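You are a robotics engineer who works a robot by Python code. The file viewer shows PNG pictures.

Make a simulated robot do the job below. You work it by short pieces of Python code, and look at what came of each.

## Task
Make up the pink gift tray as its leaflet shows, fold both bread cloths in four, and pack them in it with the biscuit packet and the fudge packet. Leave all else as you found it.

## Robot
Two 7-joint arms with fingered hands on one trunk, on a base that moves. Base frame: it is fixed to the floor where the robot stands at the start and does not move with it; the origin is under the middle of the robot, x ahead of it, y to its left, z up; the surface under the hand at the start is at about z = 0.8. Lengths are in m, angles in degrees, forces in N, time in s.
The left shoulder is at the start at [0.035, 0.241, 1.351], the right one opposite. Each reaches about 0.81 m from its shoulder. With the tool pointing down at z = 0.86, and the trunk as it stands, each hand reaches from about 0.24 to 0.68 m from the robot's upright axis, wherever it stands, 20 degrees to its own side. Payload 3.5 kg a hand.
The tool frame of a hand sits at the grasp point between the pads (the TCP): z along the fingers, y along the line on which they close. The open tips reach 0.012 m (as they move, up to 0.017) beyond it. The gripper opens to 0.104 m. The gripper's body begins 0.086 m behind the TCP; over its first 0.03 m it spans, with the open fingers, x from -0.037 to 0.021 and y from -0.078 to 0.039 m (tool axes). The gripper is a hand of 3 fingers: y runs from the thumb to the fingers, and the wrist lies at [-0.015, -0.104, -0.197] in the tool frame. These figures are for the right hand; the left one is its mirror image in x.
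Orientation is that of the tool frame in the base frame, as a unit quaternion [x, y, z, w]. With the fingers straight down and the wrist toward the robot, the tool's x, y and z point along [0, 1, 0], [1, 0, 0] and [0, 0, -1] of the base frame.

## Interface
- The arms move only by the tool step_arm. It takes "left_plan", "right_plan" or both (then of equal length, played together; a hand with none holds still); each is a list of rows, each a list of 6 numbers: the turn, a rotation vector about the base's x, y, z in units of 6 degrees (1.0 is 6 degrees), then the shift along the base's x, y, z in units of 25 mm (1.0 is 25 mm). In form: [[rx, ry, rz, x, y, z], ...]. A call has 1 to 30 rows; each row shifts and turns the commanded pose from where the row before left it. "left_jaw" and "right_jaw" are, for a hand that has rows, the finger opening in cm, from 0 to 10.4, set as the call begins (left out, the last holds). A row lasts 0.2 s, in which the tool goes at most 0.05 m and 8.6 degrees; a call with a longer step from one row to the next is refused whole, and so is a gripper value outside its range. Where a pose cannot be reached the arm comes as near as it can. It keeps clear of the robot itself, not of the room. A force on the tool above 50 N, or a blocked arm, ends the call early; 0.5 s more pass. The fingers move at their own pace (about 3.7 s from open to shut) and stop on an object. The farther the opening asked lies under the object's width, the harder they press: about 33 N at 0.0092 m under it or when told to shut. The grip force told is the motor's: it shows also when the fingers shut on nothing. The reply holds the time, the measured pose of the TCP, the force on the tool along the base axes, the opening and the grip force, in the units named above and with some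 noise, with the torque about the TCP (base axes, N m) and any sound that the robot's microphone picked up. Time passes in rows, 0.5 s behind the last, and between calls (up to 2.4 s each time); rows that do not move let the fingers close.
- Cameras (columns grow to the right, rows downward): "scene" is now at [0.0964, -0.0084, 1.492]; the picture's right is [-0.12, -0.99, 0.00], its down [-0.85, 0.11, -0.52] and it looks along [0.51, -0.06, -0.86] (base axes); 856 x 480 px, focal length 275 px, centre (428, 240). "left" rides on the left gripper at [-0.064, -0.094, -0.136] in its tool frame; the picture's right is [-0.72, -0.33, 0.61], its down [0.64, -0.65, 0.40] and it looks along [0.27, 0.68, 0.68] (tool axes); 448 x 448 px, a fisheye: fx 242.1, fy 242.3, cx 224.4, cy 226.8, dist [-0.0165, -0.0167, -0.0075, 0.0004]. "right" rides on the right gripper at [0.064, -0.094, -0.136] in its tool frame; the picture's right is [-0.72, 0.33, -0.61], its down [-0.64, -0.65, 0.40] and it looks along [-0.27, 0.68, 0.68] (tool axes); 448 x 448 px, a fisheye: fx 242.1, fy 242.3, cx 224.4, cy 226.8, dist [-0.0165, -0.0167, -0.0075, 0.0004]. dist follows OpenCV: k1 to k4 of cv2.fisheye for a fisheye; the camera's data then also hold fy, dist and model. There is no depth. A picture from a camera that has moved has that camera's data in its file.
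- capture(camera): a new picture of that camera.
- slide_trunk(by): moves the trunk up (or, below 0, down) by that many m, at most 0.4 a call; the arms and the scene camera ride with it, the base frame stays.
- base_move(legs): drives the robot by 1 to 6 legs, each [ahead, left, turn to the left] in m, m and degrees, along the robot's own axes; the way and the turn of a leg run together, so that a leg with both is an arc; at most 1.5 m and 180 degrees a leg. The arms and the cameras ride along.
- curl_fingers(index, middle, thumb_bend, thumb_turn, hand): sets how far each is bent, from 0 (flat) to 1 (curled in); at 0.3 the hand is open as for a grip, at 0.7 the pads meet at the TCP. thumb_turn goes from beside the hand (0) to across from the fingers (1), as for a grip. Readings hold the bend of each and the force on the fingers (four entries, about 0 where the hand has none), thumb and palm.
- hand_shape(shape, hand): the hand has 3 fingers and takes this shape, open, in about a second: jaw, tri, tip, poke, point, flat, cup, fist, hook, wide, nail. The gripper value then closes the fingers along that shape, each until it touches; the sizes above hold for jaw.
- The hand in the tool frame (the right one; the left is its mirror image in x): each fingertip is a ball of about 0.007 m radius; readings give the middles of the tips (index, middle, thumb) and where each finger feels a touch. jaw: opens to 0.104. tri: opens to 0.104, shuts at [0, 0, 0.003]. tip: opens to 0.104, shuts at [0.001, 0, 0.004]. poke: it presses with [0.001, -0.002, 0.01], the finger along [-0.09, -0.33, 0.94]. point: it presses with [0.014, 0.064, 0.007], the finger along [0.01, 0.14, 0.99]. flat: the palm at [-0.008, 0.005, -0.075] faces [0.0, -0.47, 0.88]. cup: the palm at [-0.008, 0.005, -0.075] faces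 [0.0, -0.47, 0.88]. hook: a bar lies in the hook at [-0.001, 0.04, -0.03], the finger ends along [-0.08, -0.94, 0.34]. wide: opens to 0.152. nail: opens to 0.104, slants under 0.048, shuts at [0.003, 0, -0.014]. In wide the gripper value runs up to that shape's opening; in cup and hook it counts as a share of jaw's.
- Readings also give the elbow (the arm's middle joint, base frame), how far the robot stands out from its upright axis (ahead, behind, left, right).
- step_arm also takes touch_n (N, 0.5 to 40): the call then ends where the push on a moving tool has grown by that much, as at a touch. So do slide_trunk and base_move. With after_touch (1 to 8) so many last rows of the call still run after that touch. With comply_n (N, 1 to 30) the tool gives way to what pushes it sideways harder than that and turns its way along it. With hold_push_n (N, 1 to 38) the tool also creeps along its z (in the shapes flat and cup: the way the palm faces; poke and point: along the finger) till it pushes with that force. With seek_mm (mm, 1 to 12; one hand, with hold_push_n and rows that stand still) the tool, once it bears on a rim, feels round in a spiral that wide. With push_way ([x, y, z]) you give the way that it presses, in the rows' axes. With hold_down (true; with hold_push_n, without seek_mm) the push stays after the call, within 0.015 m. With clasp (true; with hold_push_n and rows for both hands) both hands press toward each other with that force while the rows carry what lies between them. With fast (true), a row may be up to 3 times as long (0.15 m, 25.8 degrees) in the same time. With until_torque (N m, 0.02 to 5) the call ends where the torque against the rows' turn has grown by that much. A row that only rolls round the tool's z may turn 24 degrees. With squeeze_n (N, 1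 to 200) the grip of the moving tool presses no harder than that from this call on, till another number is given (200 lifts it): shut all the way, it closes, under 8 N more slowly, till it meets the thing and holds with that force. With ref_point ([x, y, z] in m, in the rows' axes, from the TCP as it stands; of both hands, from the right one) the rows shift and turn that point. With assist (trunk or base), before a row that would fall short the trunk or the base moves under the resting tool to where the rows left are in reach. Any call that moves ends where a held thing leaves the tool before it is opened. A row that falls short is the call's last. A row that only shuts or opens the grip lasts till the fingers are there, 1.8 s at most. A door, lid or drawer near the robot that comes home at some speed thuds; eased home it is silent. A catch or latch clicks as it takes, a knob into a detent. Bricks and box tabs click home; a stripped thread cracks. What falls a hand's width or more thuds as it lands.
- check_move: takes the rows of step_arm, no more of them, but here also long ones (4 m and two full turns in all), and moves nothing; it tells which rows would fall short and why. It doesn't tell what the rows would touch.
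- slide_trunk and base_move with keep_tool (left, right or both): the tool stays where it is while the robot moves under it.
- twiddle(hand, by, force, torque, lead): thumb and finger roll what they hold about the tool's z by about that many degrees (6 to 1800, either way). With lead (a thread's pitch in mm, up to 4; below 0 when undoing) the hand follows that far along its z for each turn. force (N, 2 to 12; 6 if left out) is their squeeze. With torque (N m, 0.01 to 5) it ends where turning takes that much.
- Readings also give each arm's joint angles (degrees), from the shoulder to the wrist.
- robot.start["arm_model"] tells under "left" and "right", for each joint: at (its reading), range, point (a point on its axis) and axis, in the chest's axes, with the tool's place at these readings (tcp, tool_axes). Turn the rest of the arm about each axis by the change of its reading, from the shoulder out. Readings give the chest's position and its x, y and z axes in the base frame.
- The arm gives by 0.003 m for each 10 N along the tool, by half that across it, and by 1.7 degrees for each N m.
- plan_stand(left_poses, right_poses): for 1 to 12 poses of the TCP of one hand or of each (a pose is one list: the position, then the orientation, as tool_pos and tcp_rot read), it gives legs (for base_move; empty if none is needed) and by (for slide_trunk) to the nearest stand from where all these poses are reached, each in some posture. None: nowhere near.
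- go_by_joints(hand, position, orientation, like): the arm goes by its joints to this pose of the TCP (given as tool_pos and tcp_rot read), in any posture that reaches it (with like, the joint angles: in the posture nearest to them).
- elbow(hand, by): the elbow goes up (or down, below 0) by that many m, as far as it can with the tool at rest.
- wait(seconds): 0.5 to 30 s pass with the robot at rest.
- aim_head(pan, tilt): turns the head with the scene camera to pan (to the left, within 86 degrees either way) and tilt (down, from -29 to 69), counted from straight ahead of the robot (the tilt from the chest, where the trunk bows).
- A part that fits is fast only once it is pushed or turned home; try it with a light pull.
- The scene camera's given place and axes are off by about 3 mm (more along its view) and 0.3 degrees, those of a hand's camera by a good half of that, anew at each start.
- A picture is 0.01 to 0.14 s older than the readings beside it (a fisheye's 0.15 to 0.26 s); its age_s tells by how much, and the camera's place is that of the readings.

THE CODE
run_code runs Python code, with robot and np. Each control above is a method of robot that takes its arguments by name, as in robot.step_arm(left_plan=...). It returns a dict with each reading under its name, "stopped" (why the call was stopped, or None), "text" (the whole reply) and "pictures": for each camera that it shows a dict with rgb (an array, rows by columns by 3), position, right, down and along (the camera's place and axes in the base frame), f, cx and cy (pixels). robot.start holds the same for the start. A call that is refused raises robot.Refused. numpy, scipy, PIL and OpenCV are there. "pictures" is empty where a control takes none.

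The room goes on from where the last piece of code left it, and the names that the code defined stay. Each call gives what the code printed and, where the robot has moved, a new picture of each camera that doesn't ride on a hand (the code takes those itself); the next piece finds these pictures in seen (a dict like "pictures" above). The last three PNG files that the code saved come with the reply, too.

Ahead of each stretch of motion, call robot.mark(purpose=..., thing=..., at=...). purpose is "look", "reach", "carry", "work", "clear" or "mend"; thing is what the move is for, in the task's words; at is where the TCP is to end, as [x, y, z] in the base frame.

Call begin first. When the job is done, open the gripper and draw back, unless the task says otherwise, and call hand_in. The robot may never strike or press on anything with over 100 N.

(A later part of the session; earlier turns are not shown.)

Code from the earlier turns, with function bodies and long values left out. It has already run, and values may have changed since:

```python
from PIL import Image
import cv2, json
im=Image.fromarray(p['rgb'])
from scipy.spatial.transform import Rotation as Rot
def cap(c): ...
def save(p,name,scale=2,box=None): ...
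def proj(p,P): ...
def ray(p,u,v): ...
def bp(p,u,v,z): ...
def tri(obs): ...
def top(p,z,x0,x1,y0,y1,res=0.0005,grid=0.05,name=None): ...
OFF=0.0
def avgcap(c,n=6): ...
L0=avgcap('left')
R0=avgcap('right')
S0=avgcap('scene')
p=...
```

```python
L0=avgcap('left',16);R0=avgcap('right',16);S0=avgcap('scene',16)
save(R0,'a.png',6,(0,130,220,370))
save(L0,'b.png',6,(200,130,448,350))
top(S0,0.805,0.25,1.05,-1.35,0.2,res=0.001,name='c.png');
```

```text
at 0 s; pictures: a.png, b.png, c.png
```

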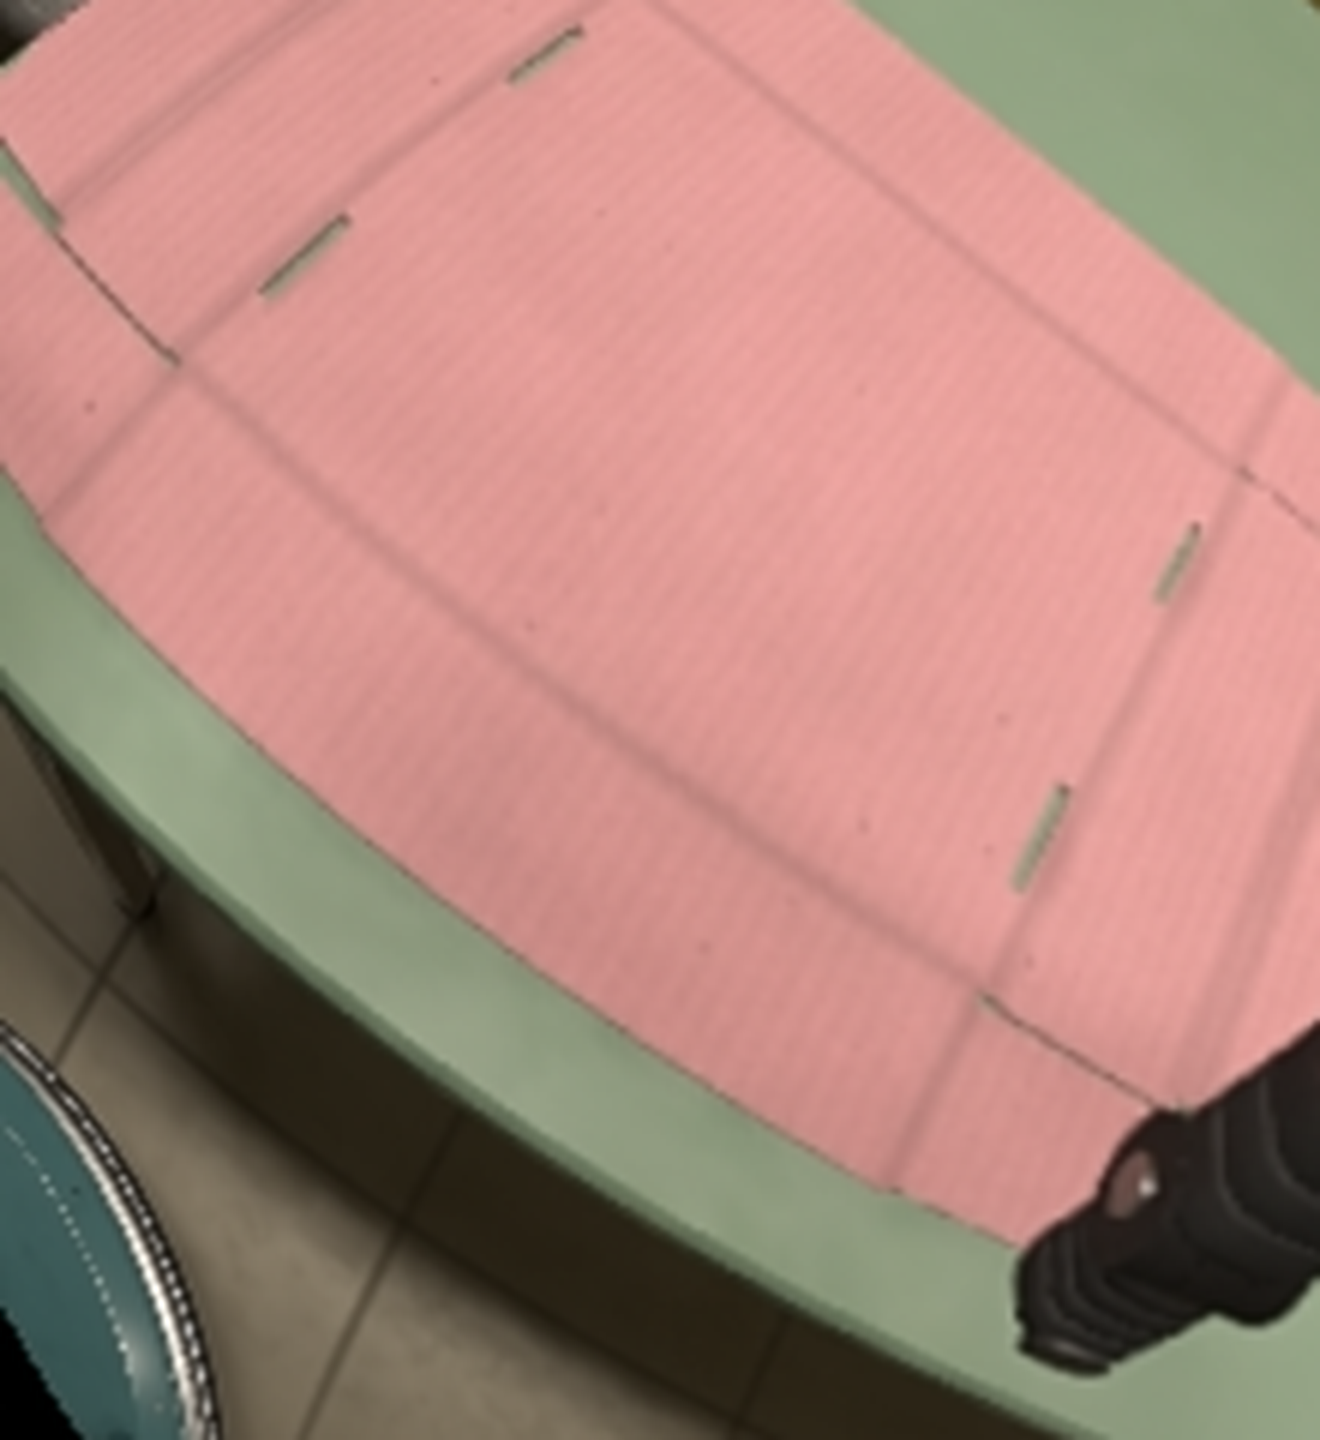

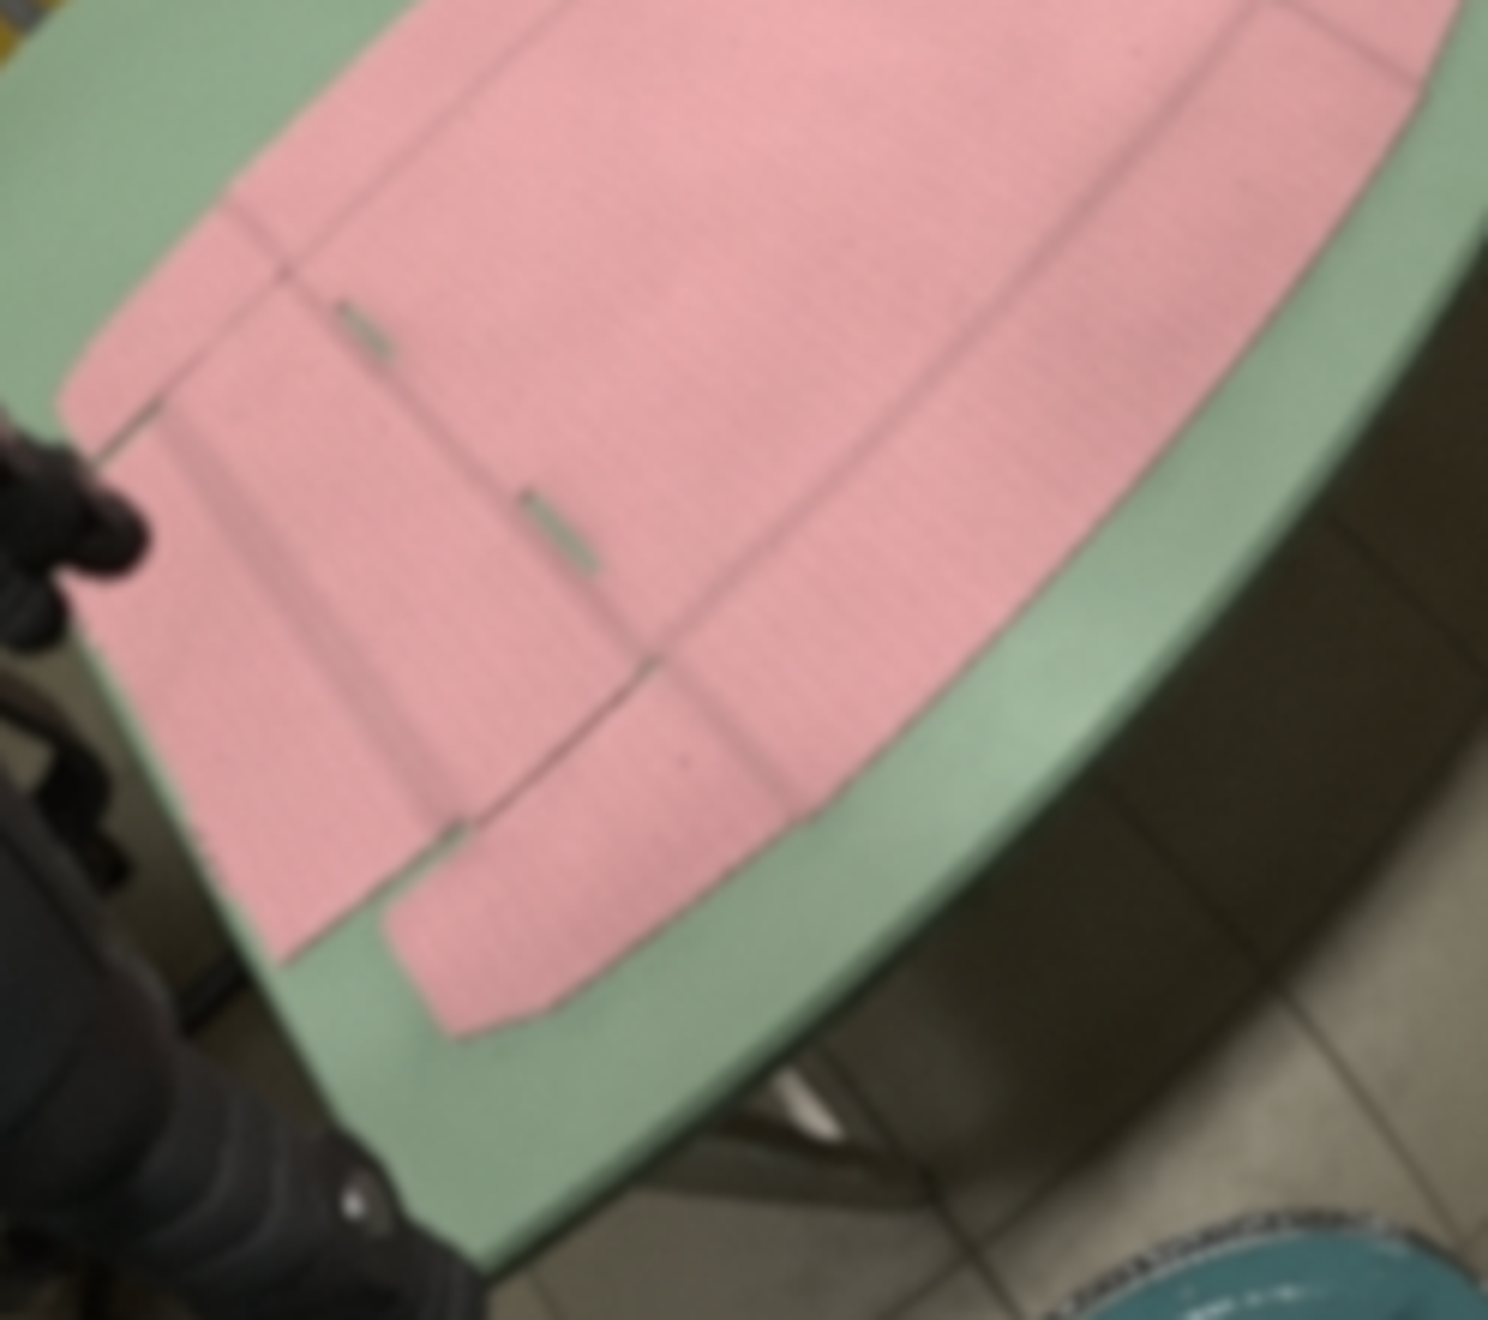

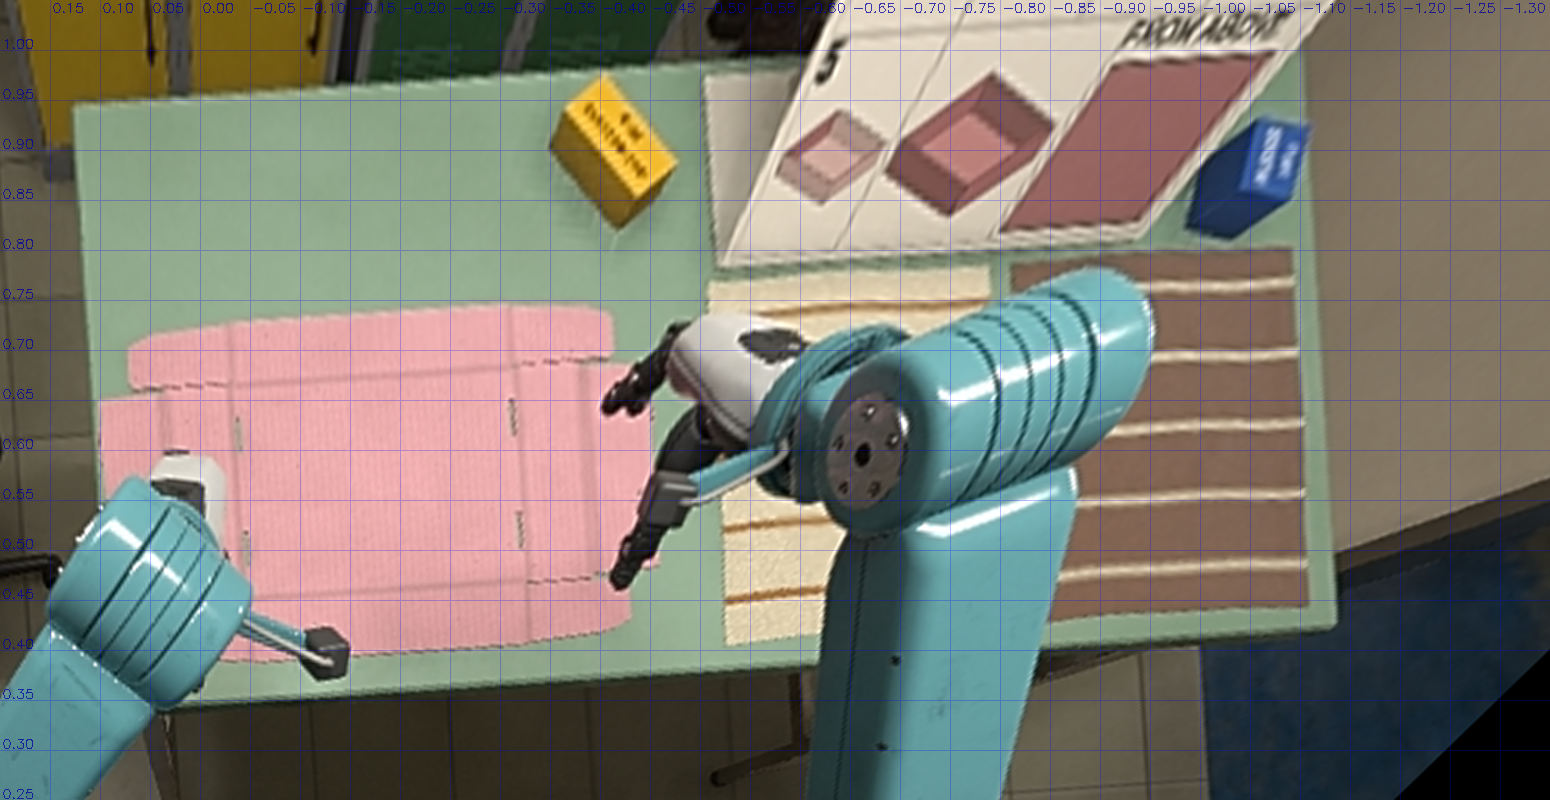

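```python
from scipy.optimize import least_squares
AM=robot.start['arm_model']
def fk(hand,q,full=False):
    m=AM[hand];R=np.eye(3);t=np.zeros(3);pts=[]
    for i in range(7):
        ax=np.array(m['axis'][i]);ax=ax/np.linalg.norm(ax);pt=np.array(m['point'][i])
        pts.append(R@pt+t)
        Ri=Rot.from_rotvec(ax*np.radians(q[i]-m['at'][i])).as_matrix()
        t=R@(pt-Ri@pt)+t;R=R@Ri
    P=R@np.array(m['tcp'])+t;A=R@np.array(m['tool_axes']).T
    return (P,A,pts) if full else (P,A)
def ik(hand,P,A,chestP,chestA,q0=None,w=0.0005):
    m=AM[hand];rg=np.array(m['range'],float)
    Pc=chestA.T@(np.array(P)-chestP);Ac=chestA.T@A
    q0=np.array(m['at'] if q0 is None else q0,float)
    mid=rg.mean(1);half=(rg[:,1]-rg[:,0])/2
    def f(q):
        p,a=fk(hand,q)
        return np.r_[(p-Pc),0.2*Rot.from_matrix(a@Ac.T).as_rotvec(),w*4*((q-mid)/half)**3]
    s=least_squares(f,np.clip(q0,rg[:,0]+3.1,rg[:,1]-3.1),bounds=(rg[:,0]+3,rg[:,1]-3),x_scale=30,max_nfev=60)
    return s.x,np.linalg.norm(s.fun[:6])
DOWN=np.array([[0,1,0],[1,0,0],[0,0,-1.]]).T
def Rz(a): return Rot.from_euler('z',a,degrees=True).as_matrix()
def Ry(a): return Rot.from_euler('y',a,degrees=True).as_matrix()
def Rx(a): return Rot.from_euler('x',a,degrees=True).as_matrix()
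def ori(yaw=0,pitch=0,roll=0):
    # pitch>0: fingers point more forward (along tool y); yaw about vertical; roll about the heading
    return Rz(yaw)@Rx(roll)@Ry(-pitch)@DOWN
def quat(A): return Rot.from_matrix(A).as_quat().tolist()
cA=np.array(robot.start['chest axes']).T
for D,dz in [(0.47,0),(0.47,-0.1),(0.45,-0.1),(0.45,-0.15)]:
    cP=np.array([0.0146,0,1.3516+dz]);print(D,dz)
    for nm,h,P,A in [('hold','left',[D,0.08,0.81],ori(-90)),('near','right',[D-0.16,-0.08,0.81],ori(0)),('far','right',[D+0.16,-0.08,0.81],ori(0)),
                 ('rend','right',[D,-0.27,0.81],ori(90)),('rend hi','right',[D,-0.10,0.95],ori(90)),('rend in','right',[D,-0.14,0.82],ori(90)),('rear','right',[D+0.1,-0.2,0.84],ori(0))]:
        q,e=ik(h,P,A,cP,cA);print('  ',nm,np.round(q),round(e,4))
print(robot.plan_stand(left_poses=[[0.565,-0.095,0.81]+quat(ori(-86))],right_poses=[[0.73,-0.25,0.81]+quat(ori(4)),[0.40,-0.27,0.81]+quat(ori(4))]))
```

```text
0.47 0
   hold [ 46.   9. -56.  36.  85. -57. -87.] 0.0
   near [  1.  19. -55. 102. -23. -66.  64.] 0.0
   far [ 54.  -8. -66.  11.  19. -24.  49.] 0.0303
   rend [  48.   19.  -36.   18.   82.  -71. -115.] 0.0003
   rend hi [ 53.  29. -64.  75.  87. -64. -59.] 0.0
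   rend in [ 43.  17. -53.  43.  85. -61. -89.] 0.0
   rear [ 37.  18. -46.  59.  16. -45.  37.] 0.0
0.47 -0.1
   hold [ 50.  23. -63.  67.  84. -61. -63.] 0.0
   near [ -5.  15. -45. 122. -21. -81.  46.] 0.0
   far [ 60.   3. -73.  38.  30. -46.  50.] 0.0
   rend [ 46.  39. -53.  61.  96. -72. -87.] 0.0
   rend hi [ 65.  34. -68.  86.  94. -68. -48.] 0.0
   rend in [ 49.  30. -60.  70.  88. -64. -68.] 0.0
   rear [ 45.  29. -54.  80.  25. -61.  45.] 0.0
0.45 -0.1
   hold [ 48.  26. -63.  74.  83. -60. -59.] 0.0
   near [ -9.  15. -45. 125. -24. -81.  46.] 0.0
   far [ 56.   7. -67.  50.  23. -52.  52.] 0.0
   rend [ 43.  43. -52.  68.  96. -70. -84.] 0.0
   rend hi [ 62.  36. -66.  92.  91. -68. -44.] 0.0
   rend in [ 47.  34. -61.  77.  87. -63. -64.] 0.0
   rear [ 41.  31. -51.  86.  22. -64.  45.] 0.0
0.45 -0.15
   hold [ 53.  30. -66.  82.  85. -62. -52.] 0.0
   near [-10.   9. -42. 133. -25. -89.  36.] 0.0
   far [ 59.  11. -68.  61.  26. -61.  53.] 0.0
   rend [ 48.  48. -56.  77. 100. -71. -78.] 0.0
   rend hi [ 71.  38. -70.  95.  97. -69. -41.] 0.0
   rend in [ 52.  38. -63.  85.  90. -65. -58.] 0.0
   rear [ 44.  33. -50.  92.  26. -71.  44.] 0.0
{'stopped': None, 'text': 'legs: [[0.15, -0.15, 0.0]]\nby: -0.1', 'legs': [[0.15, -0.15, 0.0]], 'by': -0.1, 'pictures': {}}
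at 0 s; pictures: scene
```

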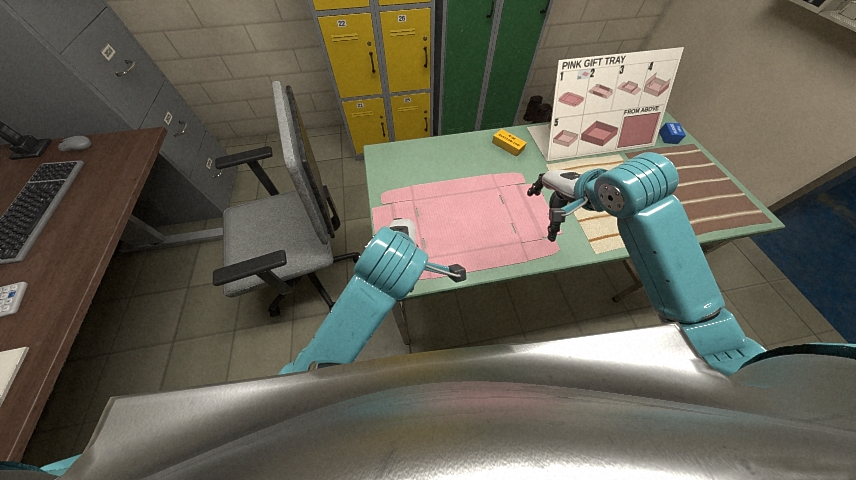

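```python
ST=dict(robot.start)
def upd(r):
    global ST
    for k,v in r.items():
        if k not in('pictures',): ST[k]=v
    return r
def brief(r,hands=('left','right')):
    print('t',r.get('clock'),'stopped:',r.get('stopped'))
    for h in hands:
        print(' ',h,'pos',r[h+'_tool_pos'],'F',r[h+'_contact_force'],'T',r[h+'_torque'],'open',r[h+'_opening'],'grip',r[h+'_grasp_force'],'ff',r[h+'_finger forces'])
    for l in r['text'].split('\n'):
        if any(w in l.lower() for w in ['sound','click','thud','heard','short','mean']): print('  >>',l)
robot.mark(purpose='reach',thing='pink gift tray',at=[0.46,-0.18,0.90])
r=upd(robot.base_move(legs=[[0.108,-0.209,3.7]]));print(r['text'])
r=upd(robot.slide_trunk(by=-0.10));print(r['text'])
```

```text
clock: 2.7
left_tool_pos: [0.4611, -0.1806, 1.0004]
left_tcp_rot: [0.685, 0.729, -0.001, 0.001]
left_contact_force: [0.0, 0.1, 0.4]
left_torque: [-0.01, 0.03, 0.0]
left_opening: 0.1035
left_grasp_force: 0.0
left_shape: jaw
left_bend: [0.3, 0.3, 0.3, 0.97]
left_finger forces: [0.0, 0.1, 0.0, 0.0, 0.0, 0.0]
left_fingertips: [[-0.0058, 0.0579, 0.0024], [0.0099, 0.0591, 0.0046], [-0.0002, -0.0596, 0.0016]]
left_joint angles: [11.2, -0.7, -50.3, 120.3, -22.1, -101.0, 42.1]
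left_elbow: [0.201, 0.014, 1.056]
right_tool_pos: [0.5423, -0.4692, 1.0215]
right_tcp_rot: [0.685, 0.728, 0.0, 0.0]
right_contact_force: [0.0, -0.6, 0.3]
right_torque: [0.08, 0.03, 0.04]
right_opening: 0.1035
right_grasp_force: 0.1
right_shape: jaw
right_bend: [0.3, 0.3, 0.3, 0.97]
right_finger forces: [0.1, 0.0, 0.0, 0.0, 0.0, 0.0]
right_fingertips: [[0.0062, 0.0584, 0.0033], [-0.0114, 0.0594, 0.0037], [0.0, -0.0593, 0.0022]]
right_joint angles: [4.5, 31.4, -4.3, 127.8, 22.5, -87.3, 21.8]
right_elbow: [0.212, -0.597, 1.093]
trunk travel left (down, up): [-0.446, 0.308]
robot x, y, heading: [0.1149, -0.2127, 3.7]
stands out: [0.49, 0.24, 0.3, 0.47]
chest position: [0.1301, -0.2058, 1.3515]
chest axes: [[0.9973, 0.0617, -0.041], [-0.0617, 0.9981, 0.0004], [0.0409, 0.0021, 0.9992]]
head pan, tilt: [-7.1, 58.8]
clock: 4.4
left_tool_pos: [0.4608, -0.1806, 0.9015]
left_tcp_rot: [0.685, 0.729, 0.0, 0.001]
left_contact_force: [-0.1, 0.0, 0.3]
left_torque: [-0.01, 0.01, 0.0]
left_opening: 0.1035
left_grasp_force: 0.0
left_shape: jaw
left_bend: [0.3, 0.3, 0.3, 0.97]
left_finger forces: [0.0, 0.0, 0.1, 0.0, 0.0, 0.1]
left_fingertips: [[-0.0058, 0.0579, 0.0024], [0.0099, 0.0591, 0.0046], [-0.0002, -0.0596, 0.0016]]
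left_joint angles: [11.6, -0.6, -52.1, 123.2, -24.7, -102.1, 42.2]
left_elbow: [0.206, 0.014, 0.952]
right_tool_pos: [0.5423, -0.4691, 0.9227]
right_tcp_rot: [0.685, 0.728, 0.0, 0.001]
right_contact_force: [0.2, 0.4, 0.2]
right_torque: [-0.05, 0.07, -0.02]
right_opening: 0.1038
right_grasp_force: 0.1
right_shape: jaw
right_bend: [0.3, 0.3, 0.3, 0.97]
right_finger forces: [0.0, 0.1, 0.1, 0.0, 0.0, 0.0]
right_fingertips: [[0.0062, 0.0584, 0.0033], [-0.0114, 0.0594, 0.0037], [0.0, -0.0593, 0.0022]]
right_joint angles: [3.9, 34.1, -3.9, 131.7, 23.2, -86.8, 24.6]
right_elbow: [0.216, -0.609, 0.998]
trunk travel left (down, up): [-0.346, 0.408]
robot x, y, heading: [0.1151, -0.2131, 3.7]
stands out: [0.48, 0.24, 0.3, 0.48]
chest position: [0.1485, -0.2044, 1.2518]
chest axes: [[0.9937, 0.0615, -0.0932], [-0.0618, 0.9981, -0.0001], [0.093, 0.0058, 0.9956]]
head pan, tilt: [-7.1, 58.8]
at 4 s; pictures: scene
```

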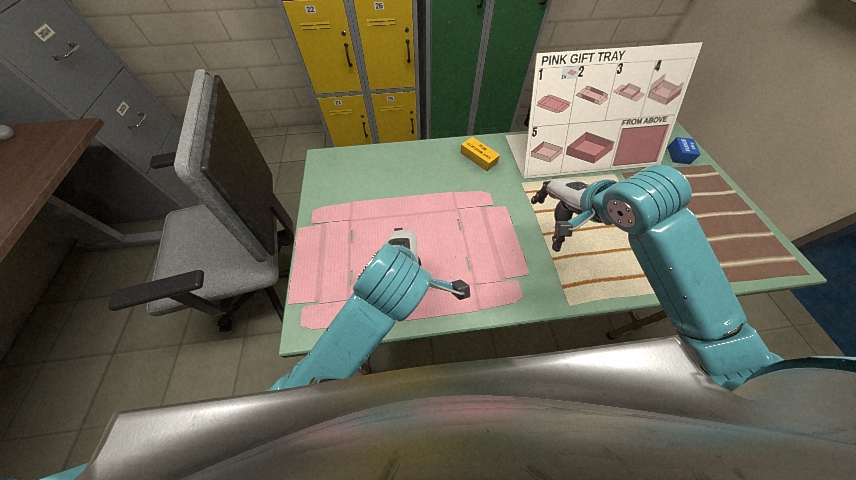

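```python
L1=avgcap('left',10);R1=avgcap('right',10);S1=avgcap('scene',16)
save(S1,'a.png',8,(520,35,710,185))
top(S1,0.805,0.3,0.8,-0.55,0.15,name='b.png');
Image.fromarray(np.hstack([L1['rgb'],R1['rgb']])).resize((1792,896),Image.LANCZOS).save('c.png')
```

```text
at 4 s; pictures: a.png, b.png, c.png
```

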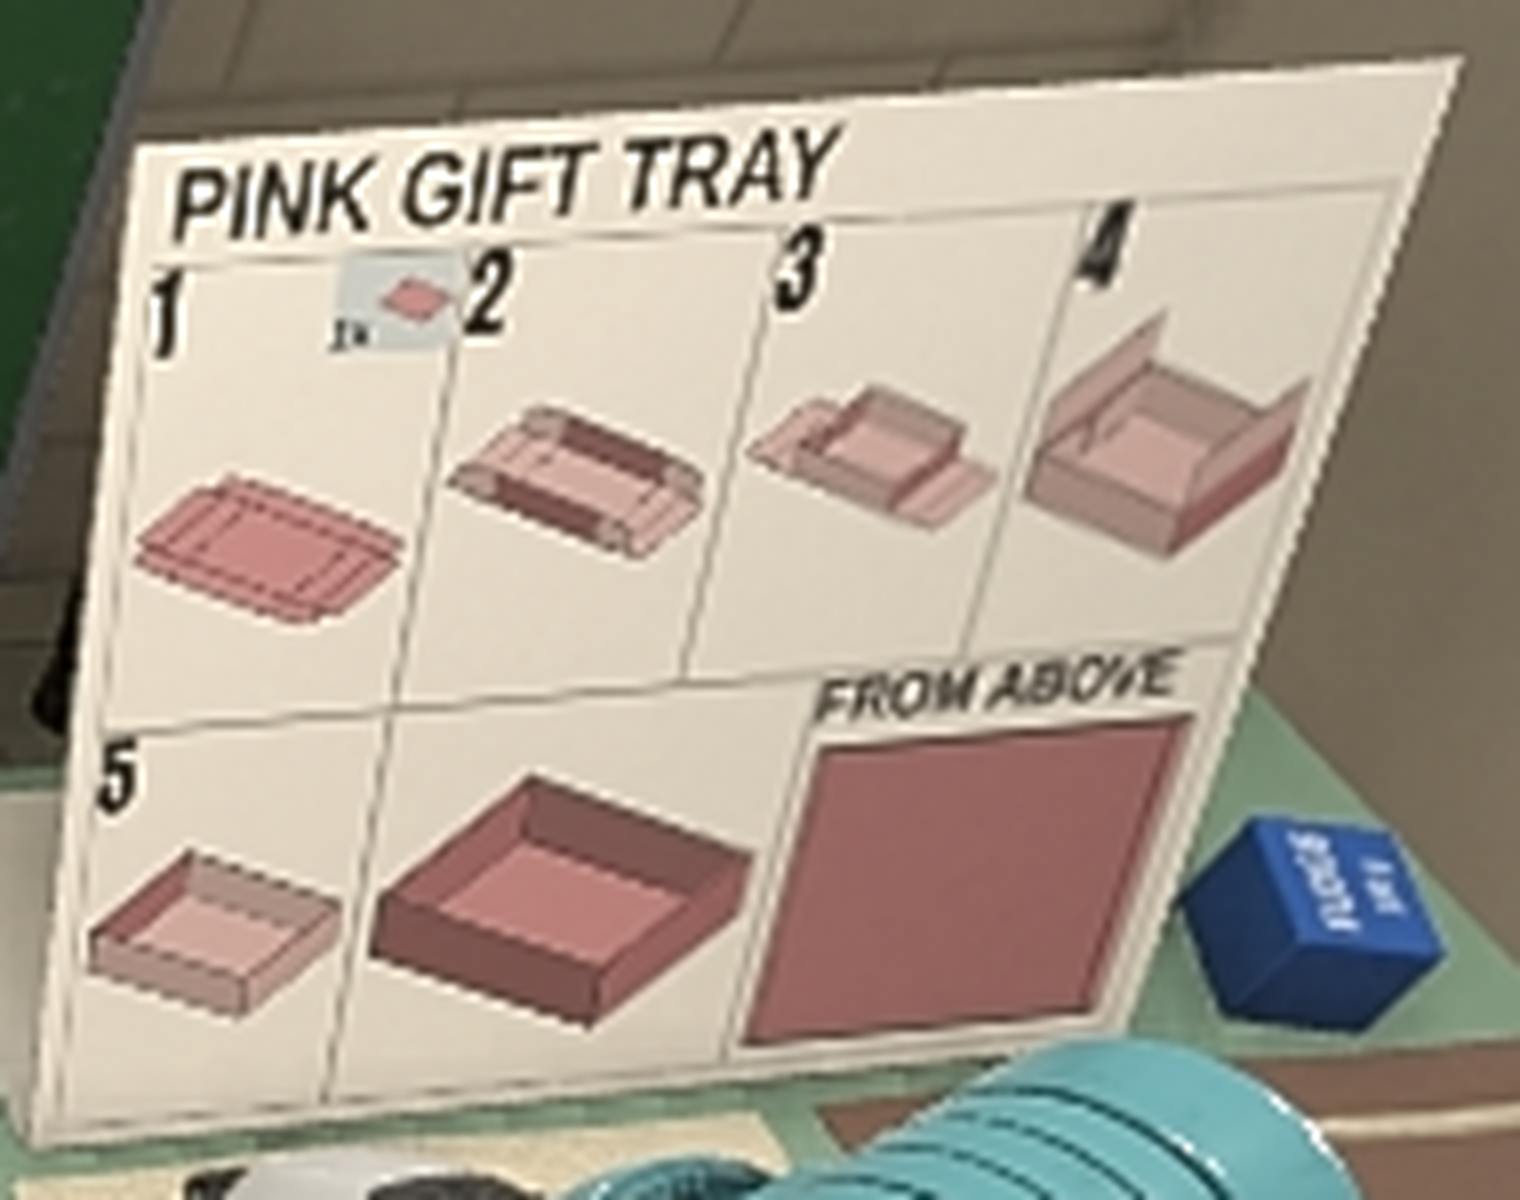

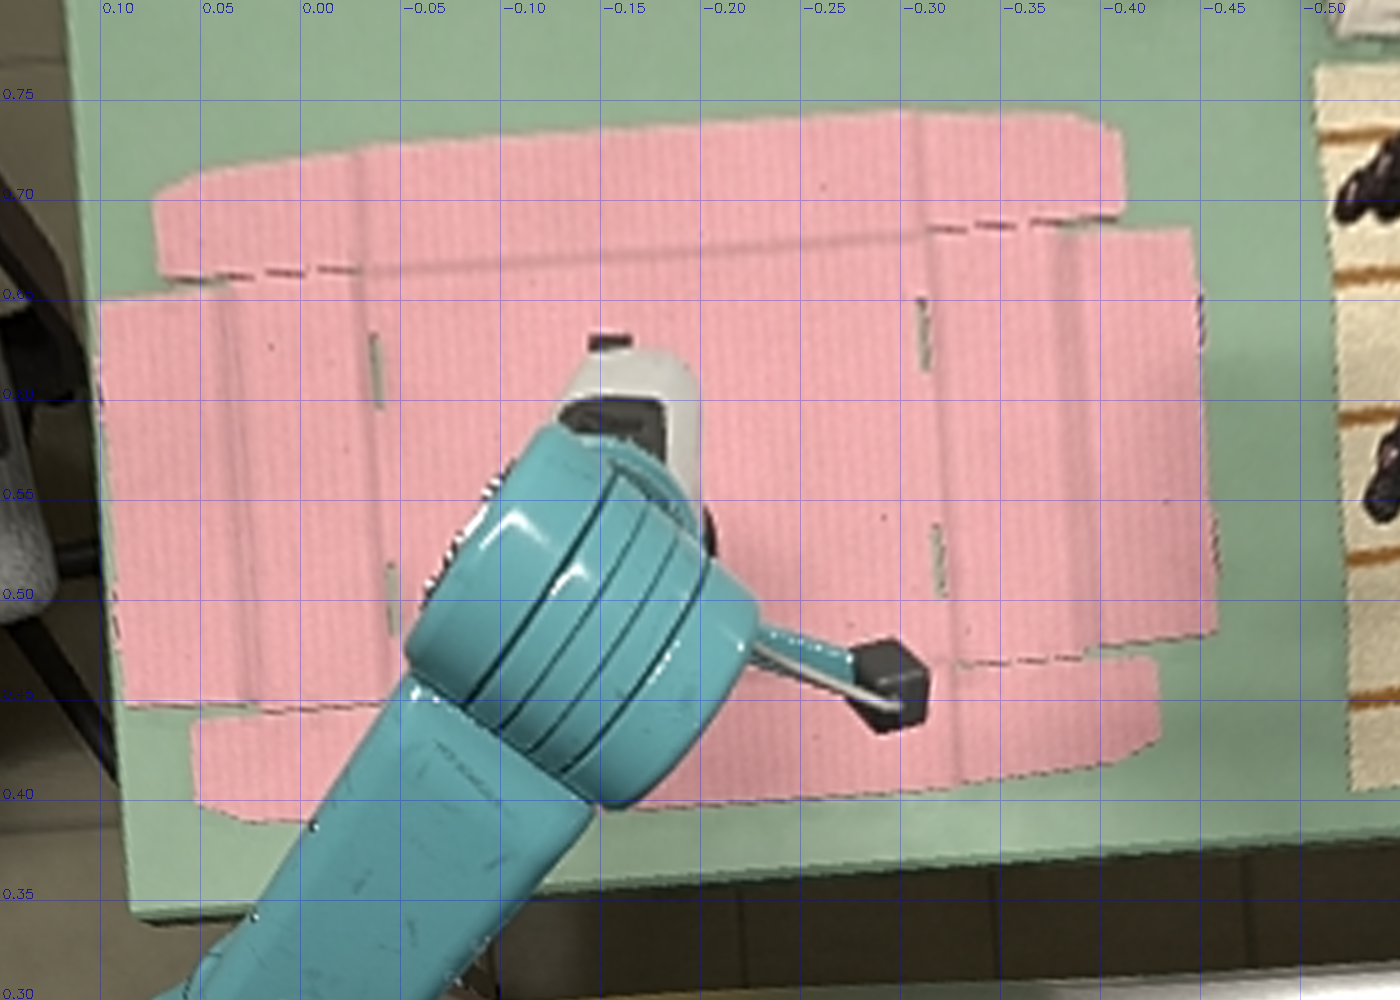

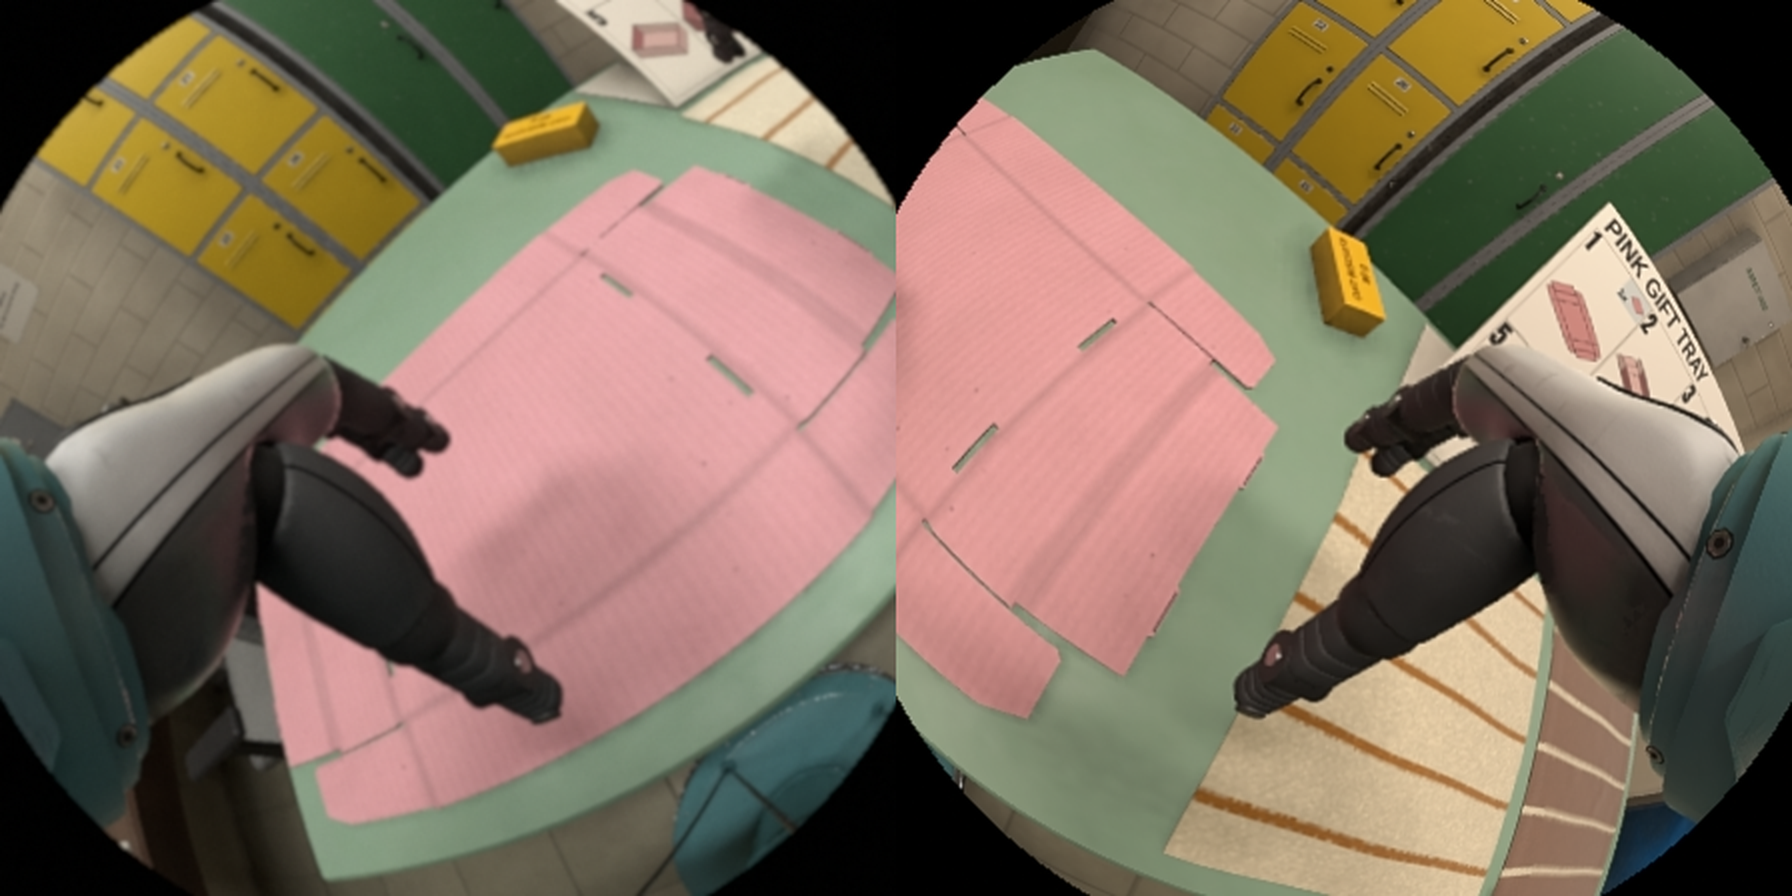

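```python
BO=np.array([0.567,-0.179,0.805]);BY=3.8
def B(x,y,z=0): return BO+Rz(BY)@np.array([x,y,z])
def toB(P): return Rz(BY).T@(np.array(P)-BO)
def topB(p,z=0,x0=-0.22,x1=0.22,y0=-0.33,y1=0.33,res=0.0005,grid=0.02,name=None):
    xs=np.arange(x1,x0,-res);ys=np.arange(y1,y0,-res)
    X,Y=np.meshgrid(xs,ys,indexing='ij')
    W=np.stack([X,Y,np.full_like(X,z)],-1)@Rz(BY).T+BO
    uv=proj(p,W).astype(np.float32)
    im=cv2.remap(p['rgb'],uv[...,0]-OFF,uv[...,1]-OFF,cv2.INTER_CUBIC)
    if grid:
        ov=im.copy()
        for x in np.arange(np.ceil(x0/grid)*grid,x1,grid):
            r=int(round((x1-x)/res));cv2.line(ov,(0,r),(im.shape[1],r),(0,0,255),1);cv2.putText(im,'%d'%round(x*1000),(2,r-2),0,0.4,(0,0,160),1)
        for y in np.arange(np.ceil(y0/grid)*grid,y1,grid):
            c=int(round((y1-y)/res));cv2.line(ov,(c,0),(c,im.shape[0]),(0,0,255),1);cv2.putText(im,'%d'%round(y*1000),(c+2,12),0,0.4,(0,0,160),1)
        im=cv2.addWeighted(im,0.8,ov,0.2,0)
    if name: Image.fromarray(im).save(name)
    return im
topB(L1,name='a.png');topB(R1,name='b.png');topB(S1,name='c.png');
from scipy.spatial.transform import Slerp
def pose(h): return np.array(ST[h+'_tool_pos'],float),Rot.from_quat(ST[h+'_tcp_rot']).as_matrix()
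def seg(P0,A0,P1,A1,n):
    rv=Rot.from_matrix(A1@A0.T).as_rotvec()
    return [(P0+(P1-P0)*k/n,Rot.from_rotvec(rv*k/n).as_matrix()@A0) for k in range(1,n+1)]
def nrows(P0,A0,P1,A1,v=0.04,w=8.0):
    return max(1,int(np.ceil(max(np.linalg.norm(P1-P0)/v,np.degrees(Rot.from_matrix(A1@A0.T).magnitude())/w)-1e-9)))
def path(h,wps,v=0.04,w=8.0,start=None):
    P,A=start if start is not None else pose(h);out=[(P,A)]
    for wp in wps:
        P1=np.array(wp[0],float);A1=A if wp[1] is None else wp[1]
        n=nrows(P,A,P1,A1,wp[2] if len(wp)>2 else v,w)
        out+=seg(P,A,P1,A1,n);P,A=P1,A1
    return out
def rows(pl):
    return [np.r_[np.degrees(Rot.from_matrix(b[1]@a[1].T).as_rotvec())/6,(b[0]-a[0])/0.025].round(5).tolist() for a,b in zip(pl[:-1],pl[1:])]
def resample(pl,n):
    m=len(pl)-1
    if m==n: return pl
    out=[]
    for k in range(n+1):
        s=k*m/n;i=min(int(s),m-1);f=s-i
        rv=Rot.from_matrix(pl[i+1][1]@pl[i][1].T).as_rotvec()
        out.append((pl[i][0]*(1-f)+pl[i+1][0]*f,Rot.from_rotvec(rv*f).as_matrix()@pl[i][1]))
    return out
def plans(left=None,right=None,pad=0):
    n=max(len(p)-1 for p in (left,right) if p is not None);kw={}
    if left is not None: kw['left_plan']=rows(resample(left,n))+[[0]*6]*pad
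    if right is not None: kw['right_plan']=rows(resample(right,n))+[[0]*6]*pad
    return kw
PICS={}
def go(left=None,right=None,pad=0,quiet=False,**kw):
    k=plans(left,right,pad)
    r=upd(robot.step_arm(**k,**kw))
    if not quiet: brief(r,[h for h,p in (('left',left),('right',right)) if p is not None])
    return r
def chk(left=None,right=None):
    r=robot.check_move(**plans(left,right));print(r['text']);return r
def oB(yaw=0,pitch=0,roll=0): return ori(yaw+BY,pitch,roll)
def tips(h):
    P,A=pose(h);return np.array([toB(P+A@np.array(t)) for t in ST[h+'_fingertips']]).round(4)
```

```text
at 4 s; pictures: a.png, b.png, c.png
```

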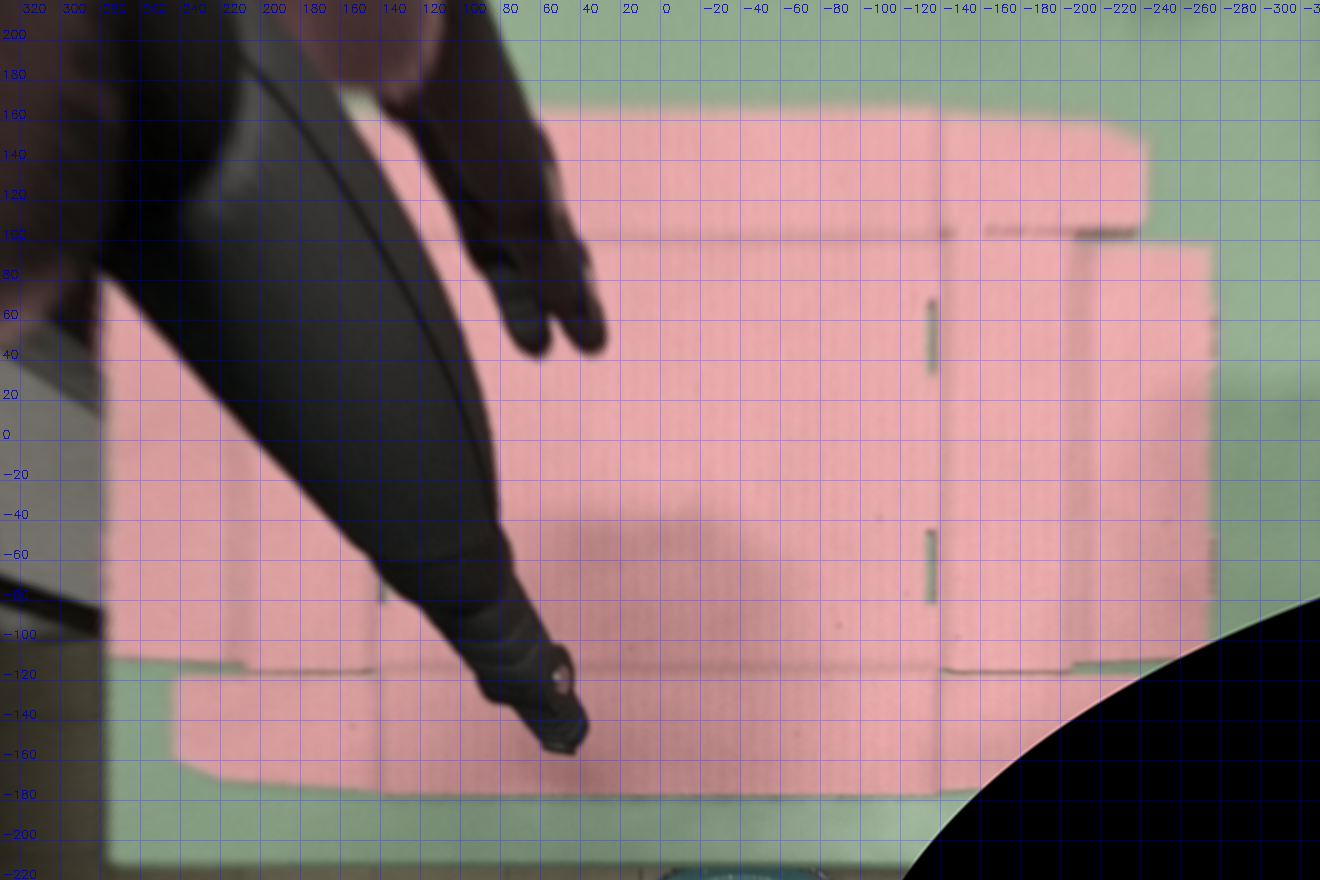

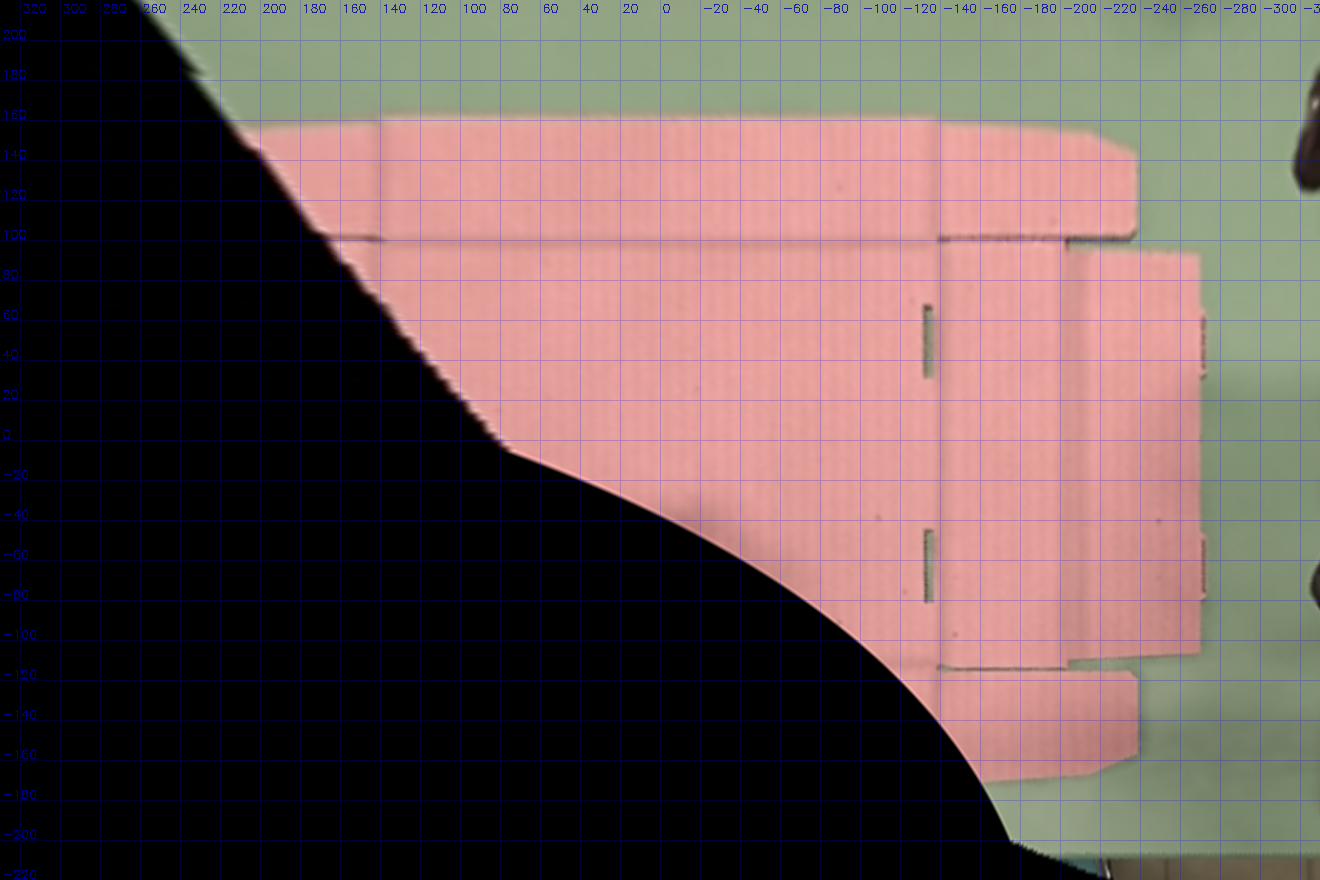

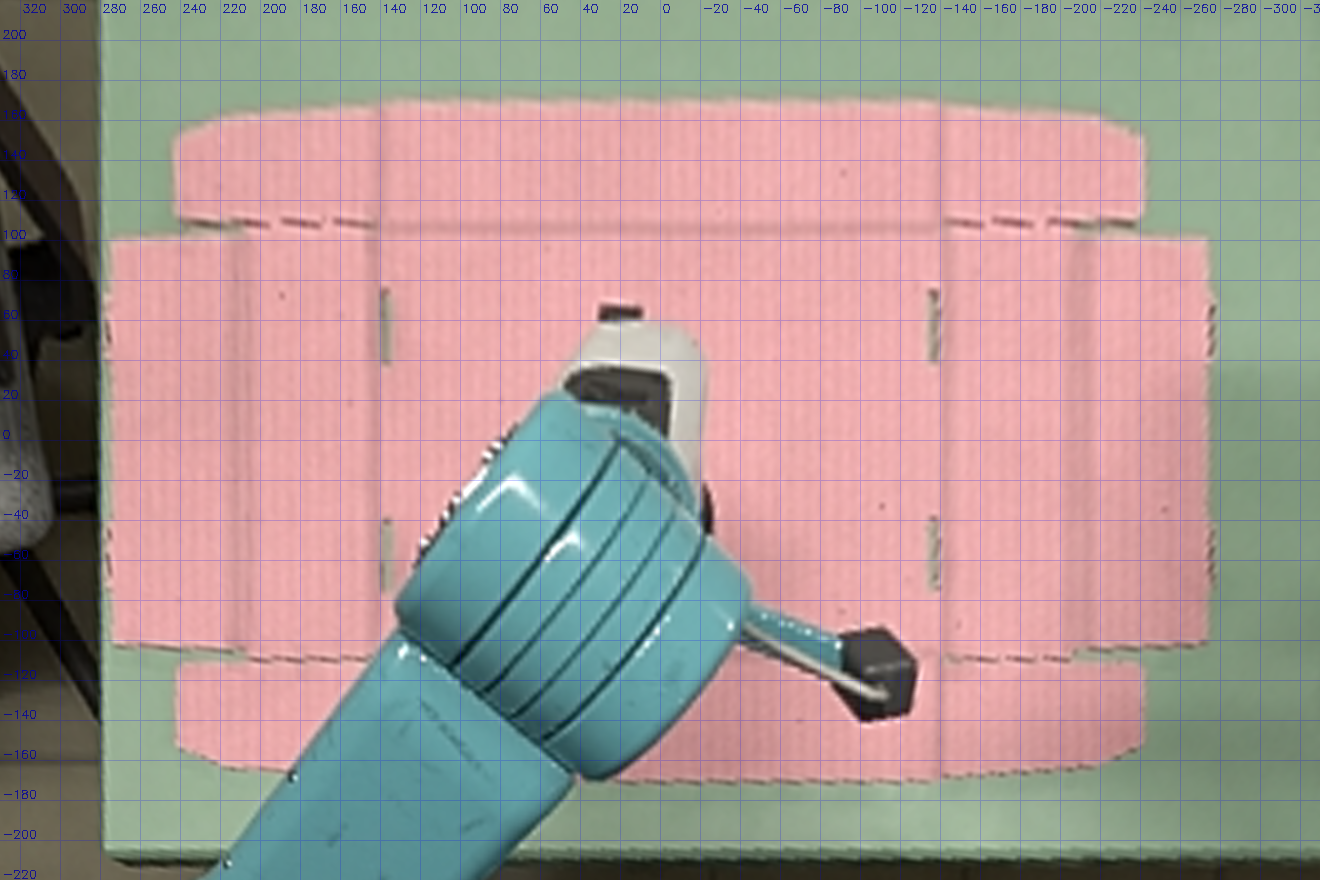

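```python
BO=B(-0.006,0,0)
robot.mark(purpose='reach',thing='pink gift tray: floor and near long wall',at=B(-0.16,-0.06,0.04).tolist())
r=upd(robot.hand_shape(shape='nail',hand='right'))
pl=path('left',[(B(0,0.075,0.03),oB(-90))])
pr=path('right',[(B(-0.165,-0.06,0.04),oB(0))],v=0.03)
chk(pl,pr)
r=go(pl,pr,left_jaw=8,right_jaw=3.5);print(r['text'])
def views(name='h.png',n=4,s=2):
    global LC,RC
    LC=avgcap('left',n);RC=avgcap('right',n)
    Image.fromarray(np.hstack([LC['rgb'],RC['rgb']])).resize((int(896*s),int(448*s)),Image.LANCZOS).save(name)
views()
```

```text
right hand would fall short: row 11, 12 (row 11: the arm would meet the robot's body; short by 0.008 m and 0.0 degrees; the last pose is in reach with the trunk moved by 0.05 m; with assist the robot looks for a place from which the rows are in reach)
left fingertips at the last pose, as now bent (base frame): [[0.553, -0.163, 0.832], [0.57, -0.163, 0.831], [0.552, -0.046, 0.833]]
right fingertips at the last pose, as now bent (base frame): [[0.458, -0.246, 0.842], [0.398, -0.26, 0.89], [0.342, -0.254, 0.843]]
t 8.0 stopped: None
  left pos [0.5479, -0.1113, 0.8397] F [-0.4, -0.4, 0.3] T [0.04, -0.04, 0.03] open 0.0792 grip 0.0 ff [0.0, 0.0, 0.0, 0.1, 0.1, 0.1]
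  right pos [0.4169, -0.2756, 0.8539] F [0.3, -0.2, 0.4] T [0.02, 0.09, 0.01] open 0.0348 grip 0.0 ff [0.0, 0.1, 0.0, 0.0, 0.0, 0.0]
  >> right hand out of reach, approached as far as the arm can: row 11 (row 11: the arm would meet the robot's body; short by 0.008 m and 0.0 degrees)
clock: 8.0
left_tool_pos: [0.5479, -0.1113, 0.8397]
left_tcp_rot: [0.995, 0.098, -0.002, 0.001]
left_contact_force: [-0.4, -0.4, 0.3]
left_torque: [0.04, -0.04, 0.03]
left_opening: 0.0792
left_grasp_force: 0.0
left_shape: jaw
left_bend: [0.39, 0.39, 0.4, 0.99]
left_finger forces: [0.0, 0.0, 0.0, 0.1, 0.1, 0.1]
left_fingertips: [[-0.0064, 0.0467, 0.0036], [0.0112, 0.0468, 0.0041], [0.0008, -0.0479, 0.0031]]
left_joint angles: [38.9, 26.1, -48.5, 91.8, 65.5, -67.9, -42.0]
left_elbow: [0.317, 0.16, 1.026]
right_tool_pos: [0.4169, -0.2756, 0.8539]
right_tcp_rot: [0.685, 0.728, 0.001, 0.001]
right_contact_force: [0.3, -0.2, 0.4]
right_torque: [0.02, 0.09, 0.01]
right_opening: 0.0348
right_grasp_force: 0.0
right_shape: nail
right_bend: [0.68, 0.93, 0.48, 1.0]
right_finger forces: [0.0, 0.1, 0.0, 0.0, 0.0, 0.0]
right_fingertips: [[0.0016, 0.024, -0.0145], [-0.009, -0.0036, -0.0467], [0.0013, -0.0243, -0.015]]
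right_joint angles: [-8.4, 12.1, -42.9, 134.4, -25.6, -87.8, 38.5]
right_elbow: [0.136, -0.49, 0.954]
right hand out of reach, approached as far as the arm can: row 11 (row 11: the arm would meet the robot's body; short by 0.008 m and 0.0 degrees)
left joints allow a turn about the tool's z of: [140.0, -120.0]
right joints allow a turn about the tool's z of: [0.0, -310.0]
trunk travel left (down, up): [-0.346, 0.408]
robot x, y, heading: [0.1151, -0.2131, 3.7]
stands out: [0.5, 0.24, 0.43, 0.36]
chest position: [0.1491, -0.2046, 1.2513]
chest axes: [[0.9937, 0.0616, -0.0939], [-0.0618, 0.9981, 0.0001], [0.0938, 0.0057, 0.9956]]
head pan, tilt: [-7.1, 58.8]
at 8 s; pictures: scene, h.png
```

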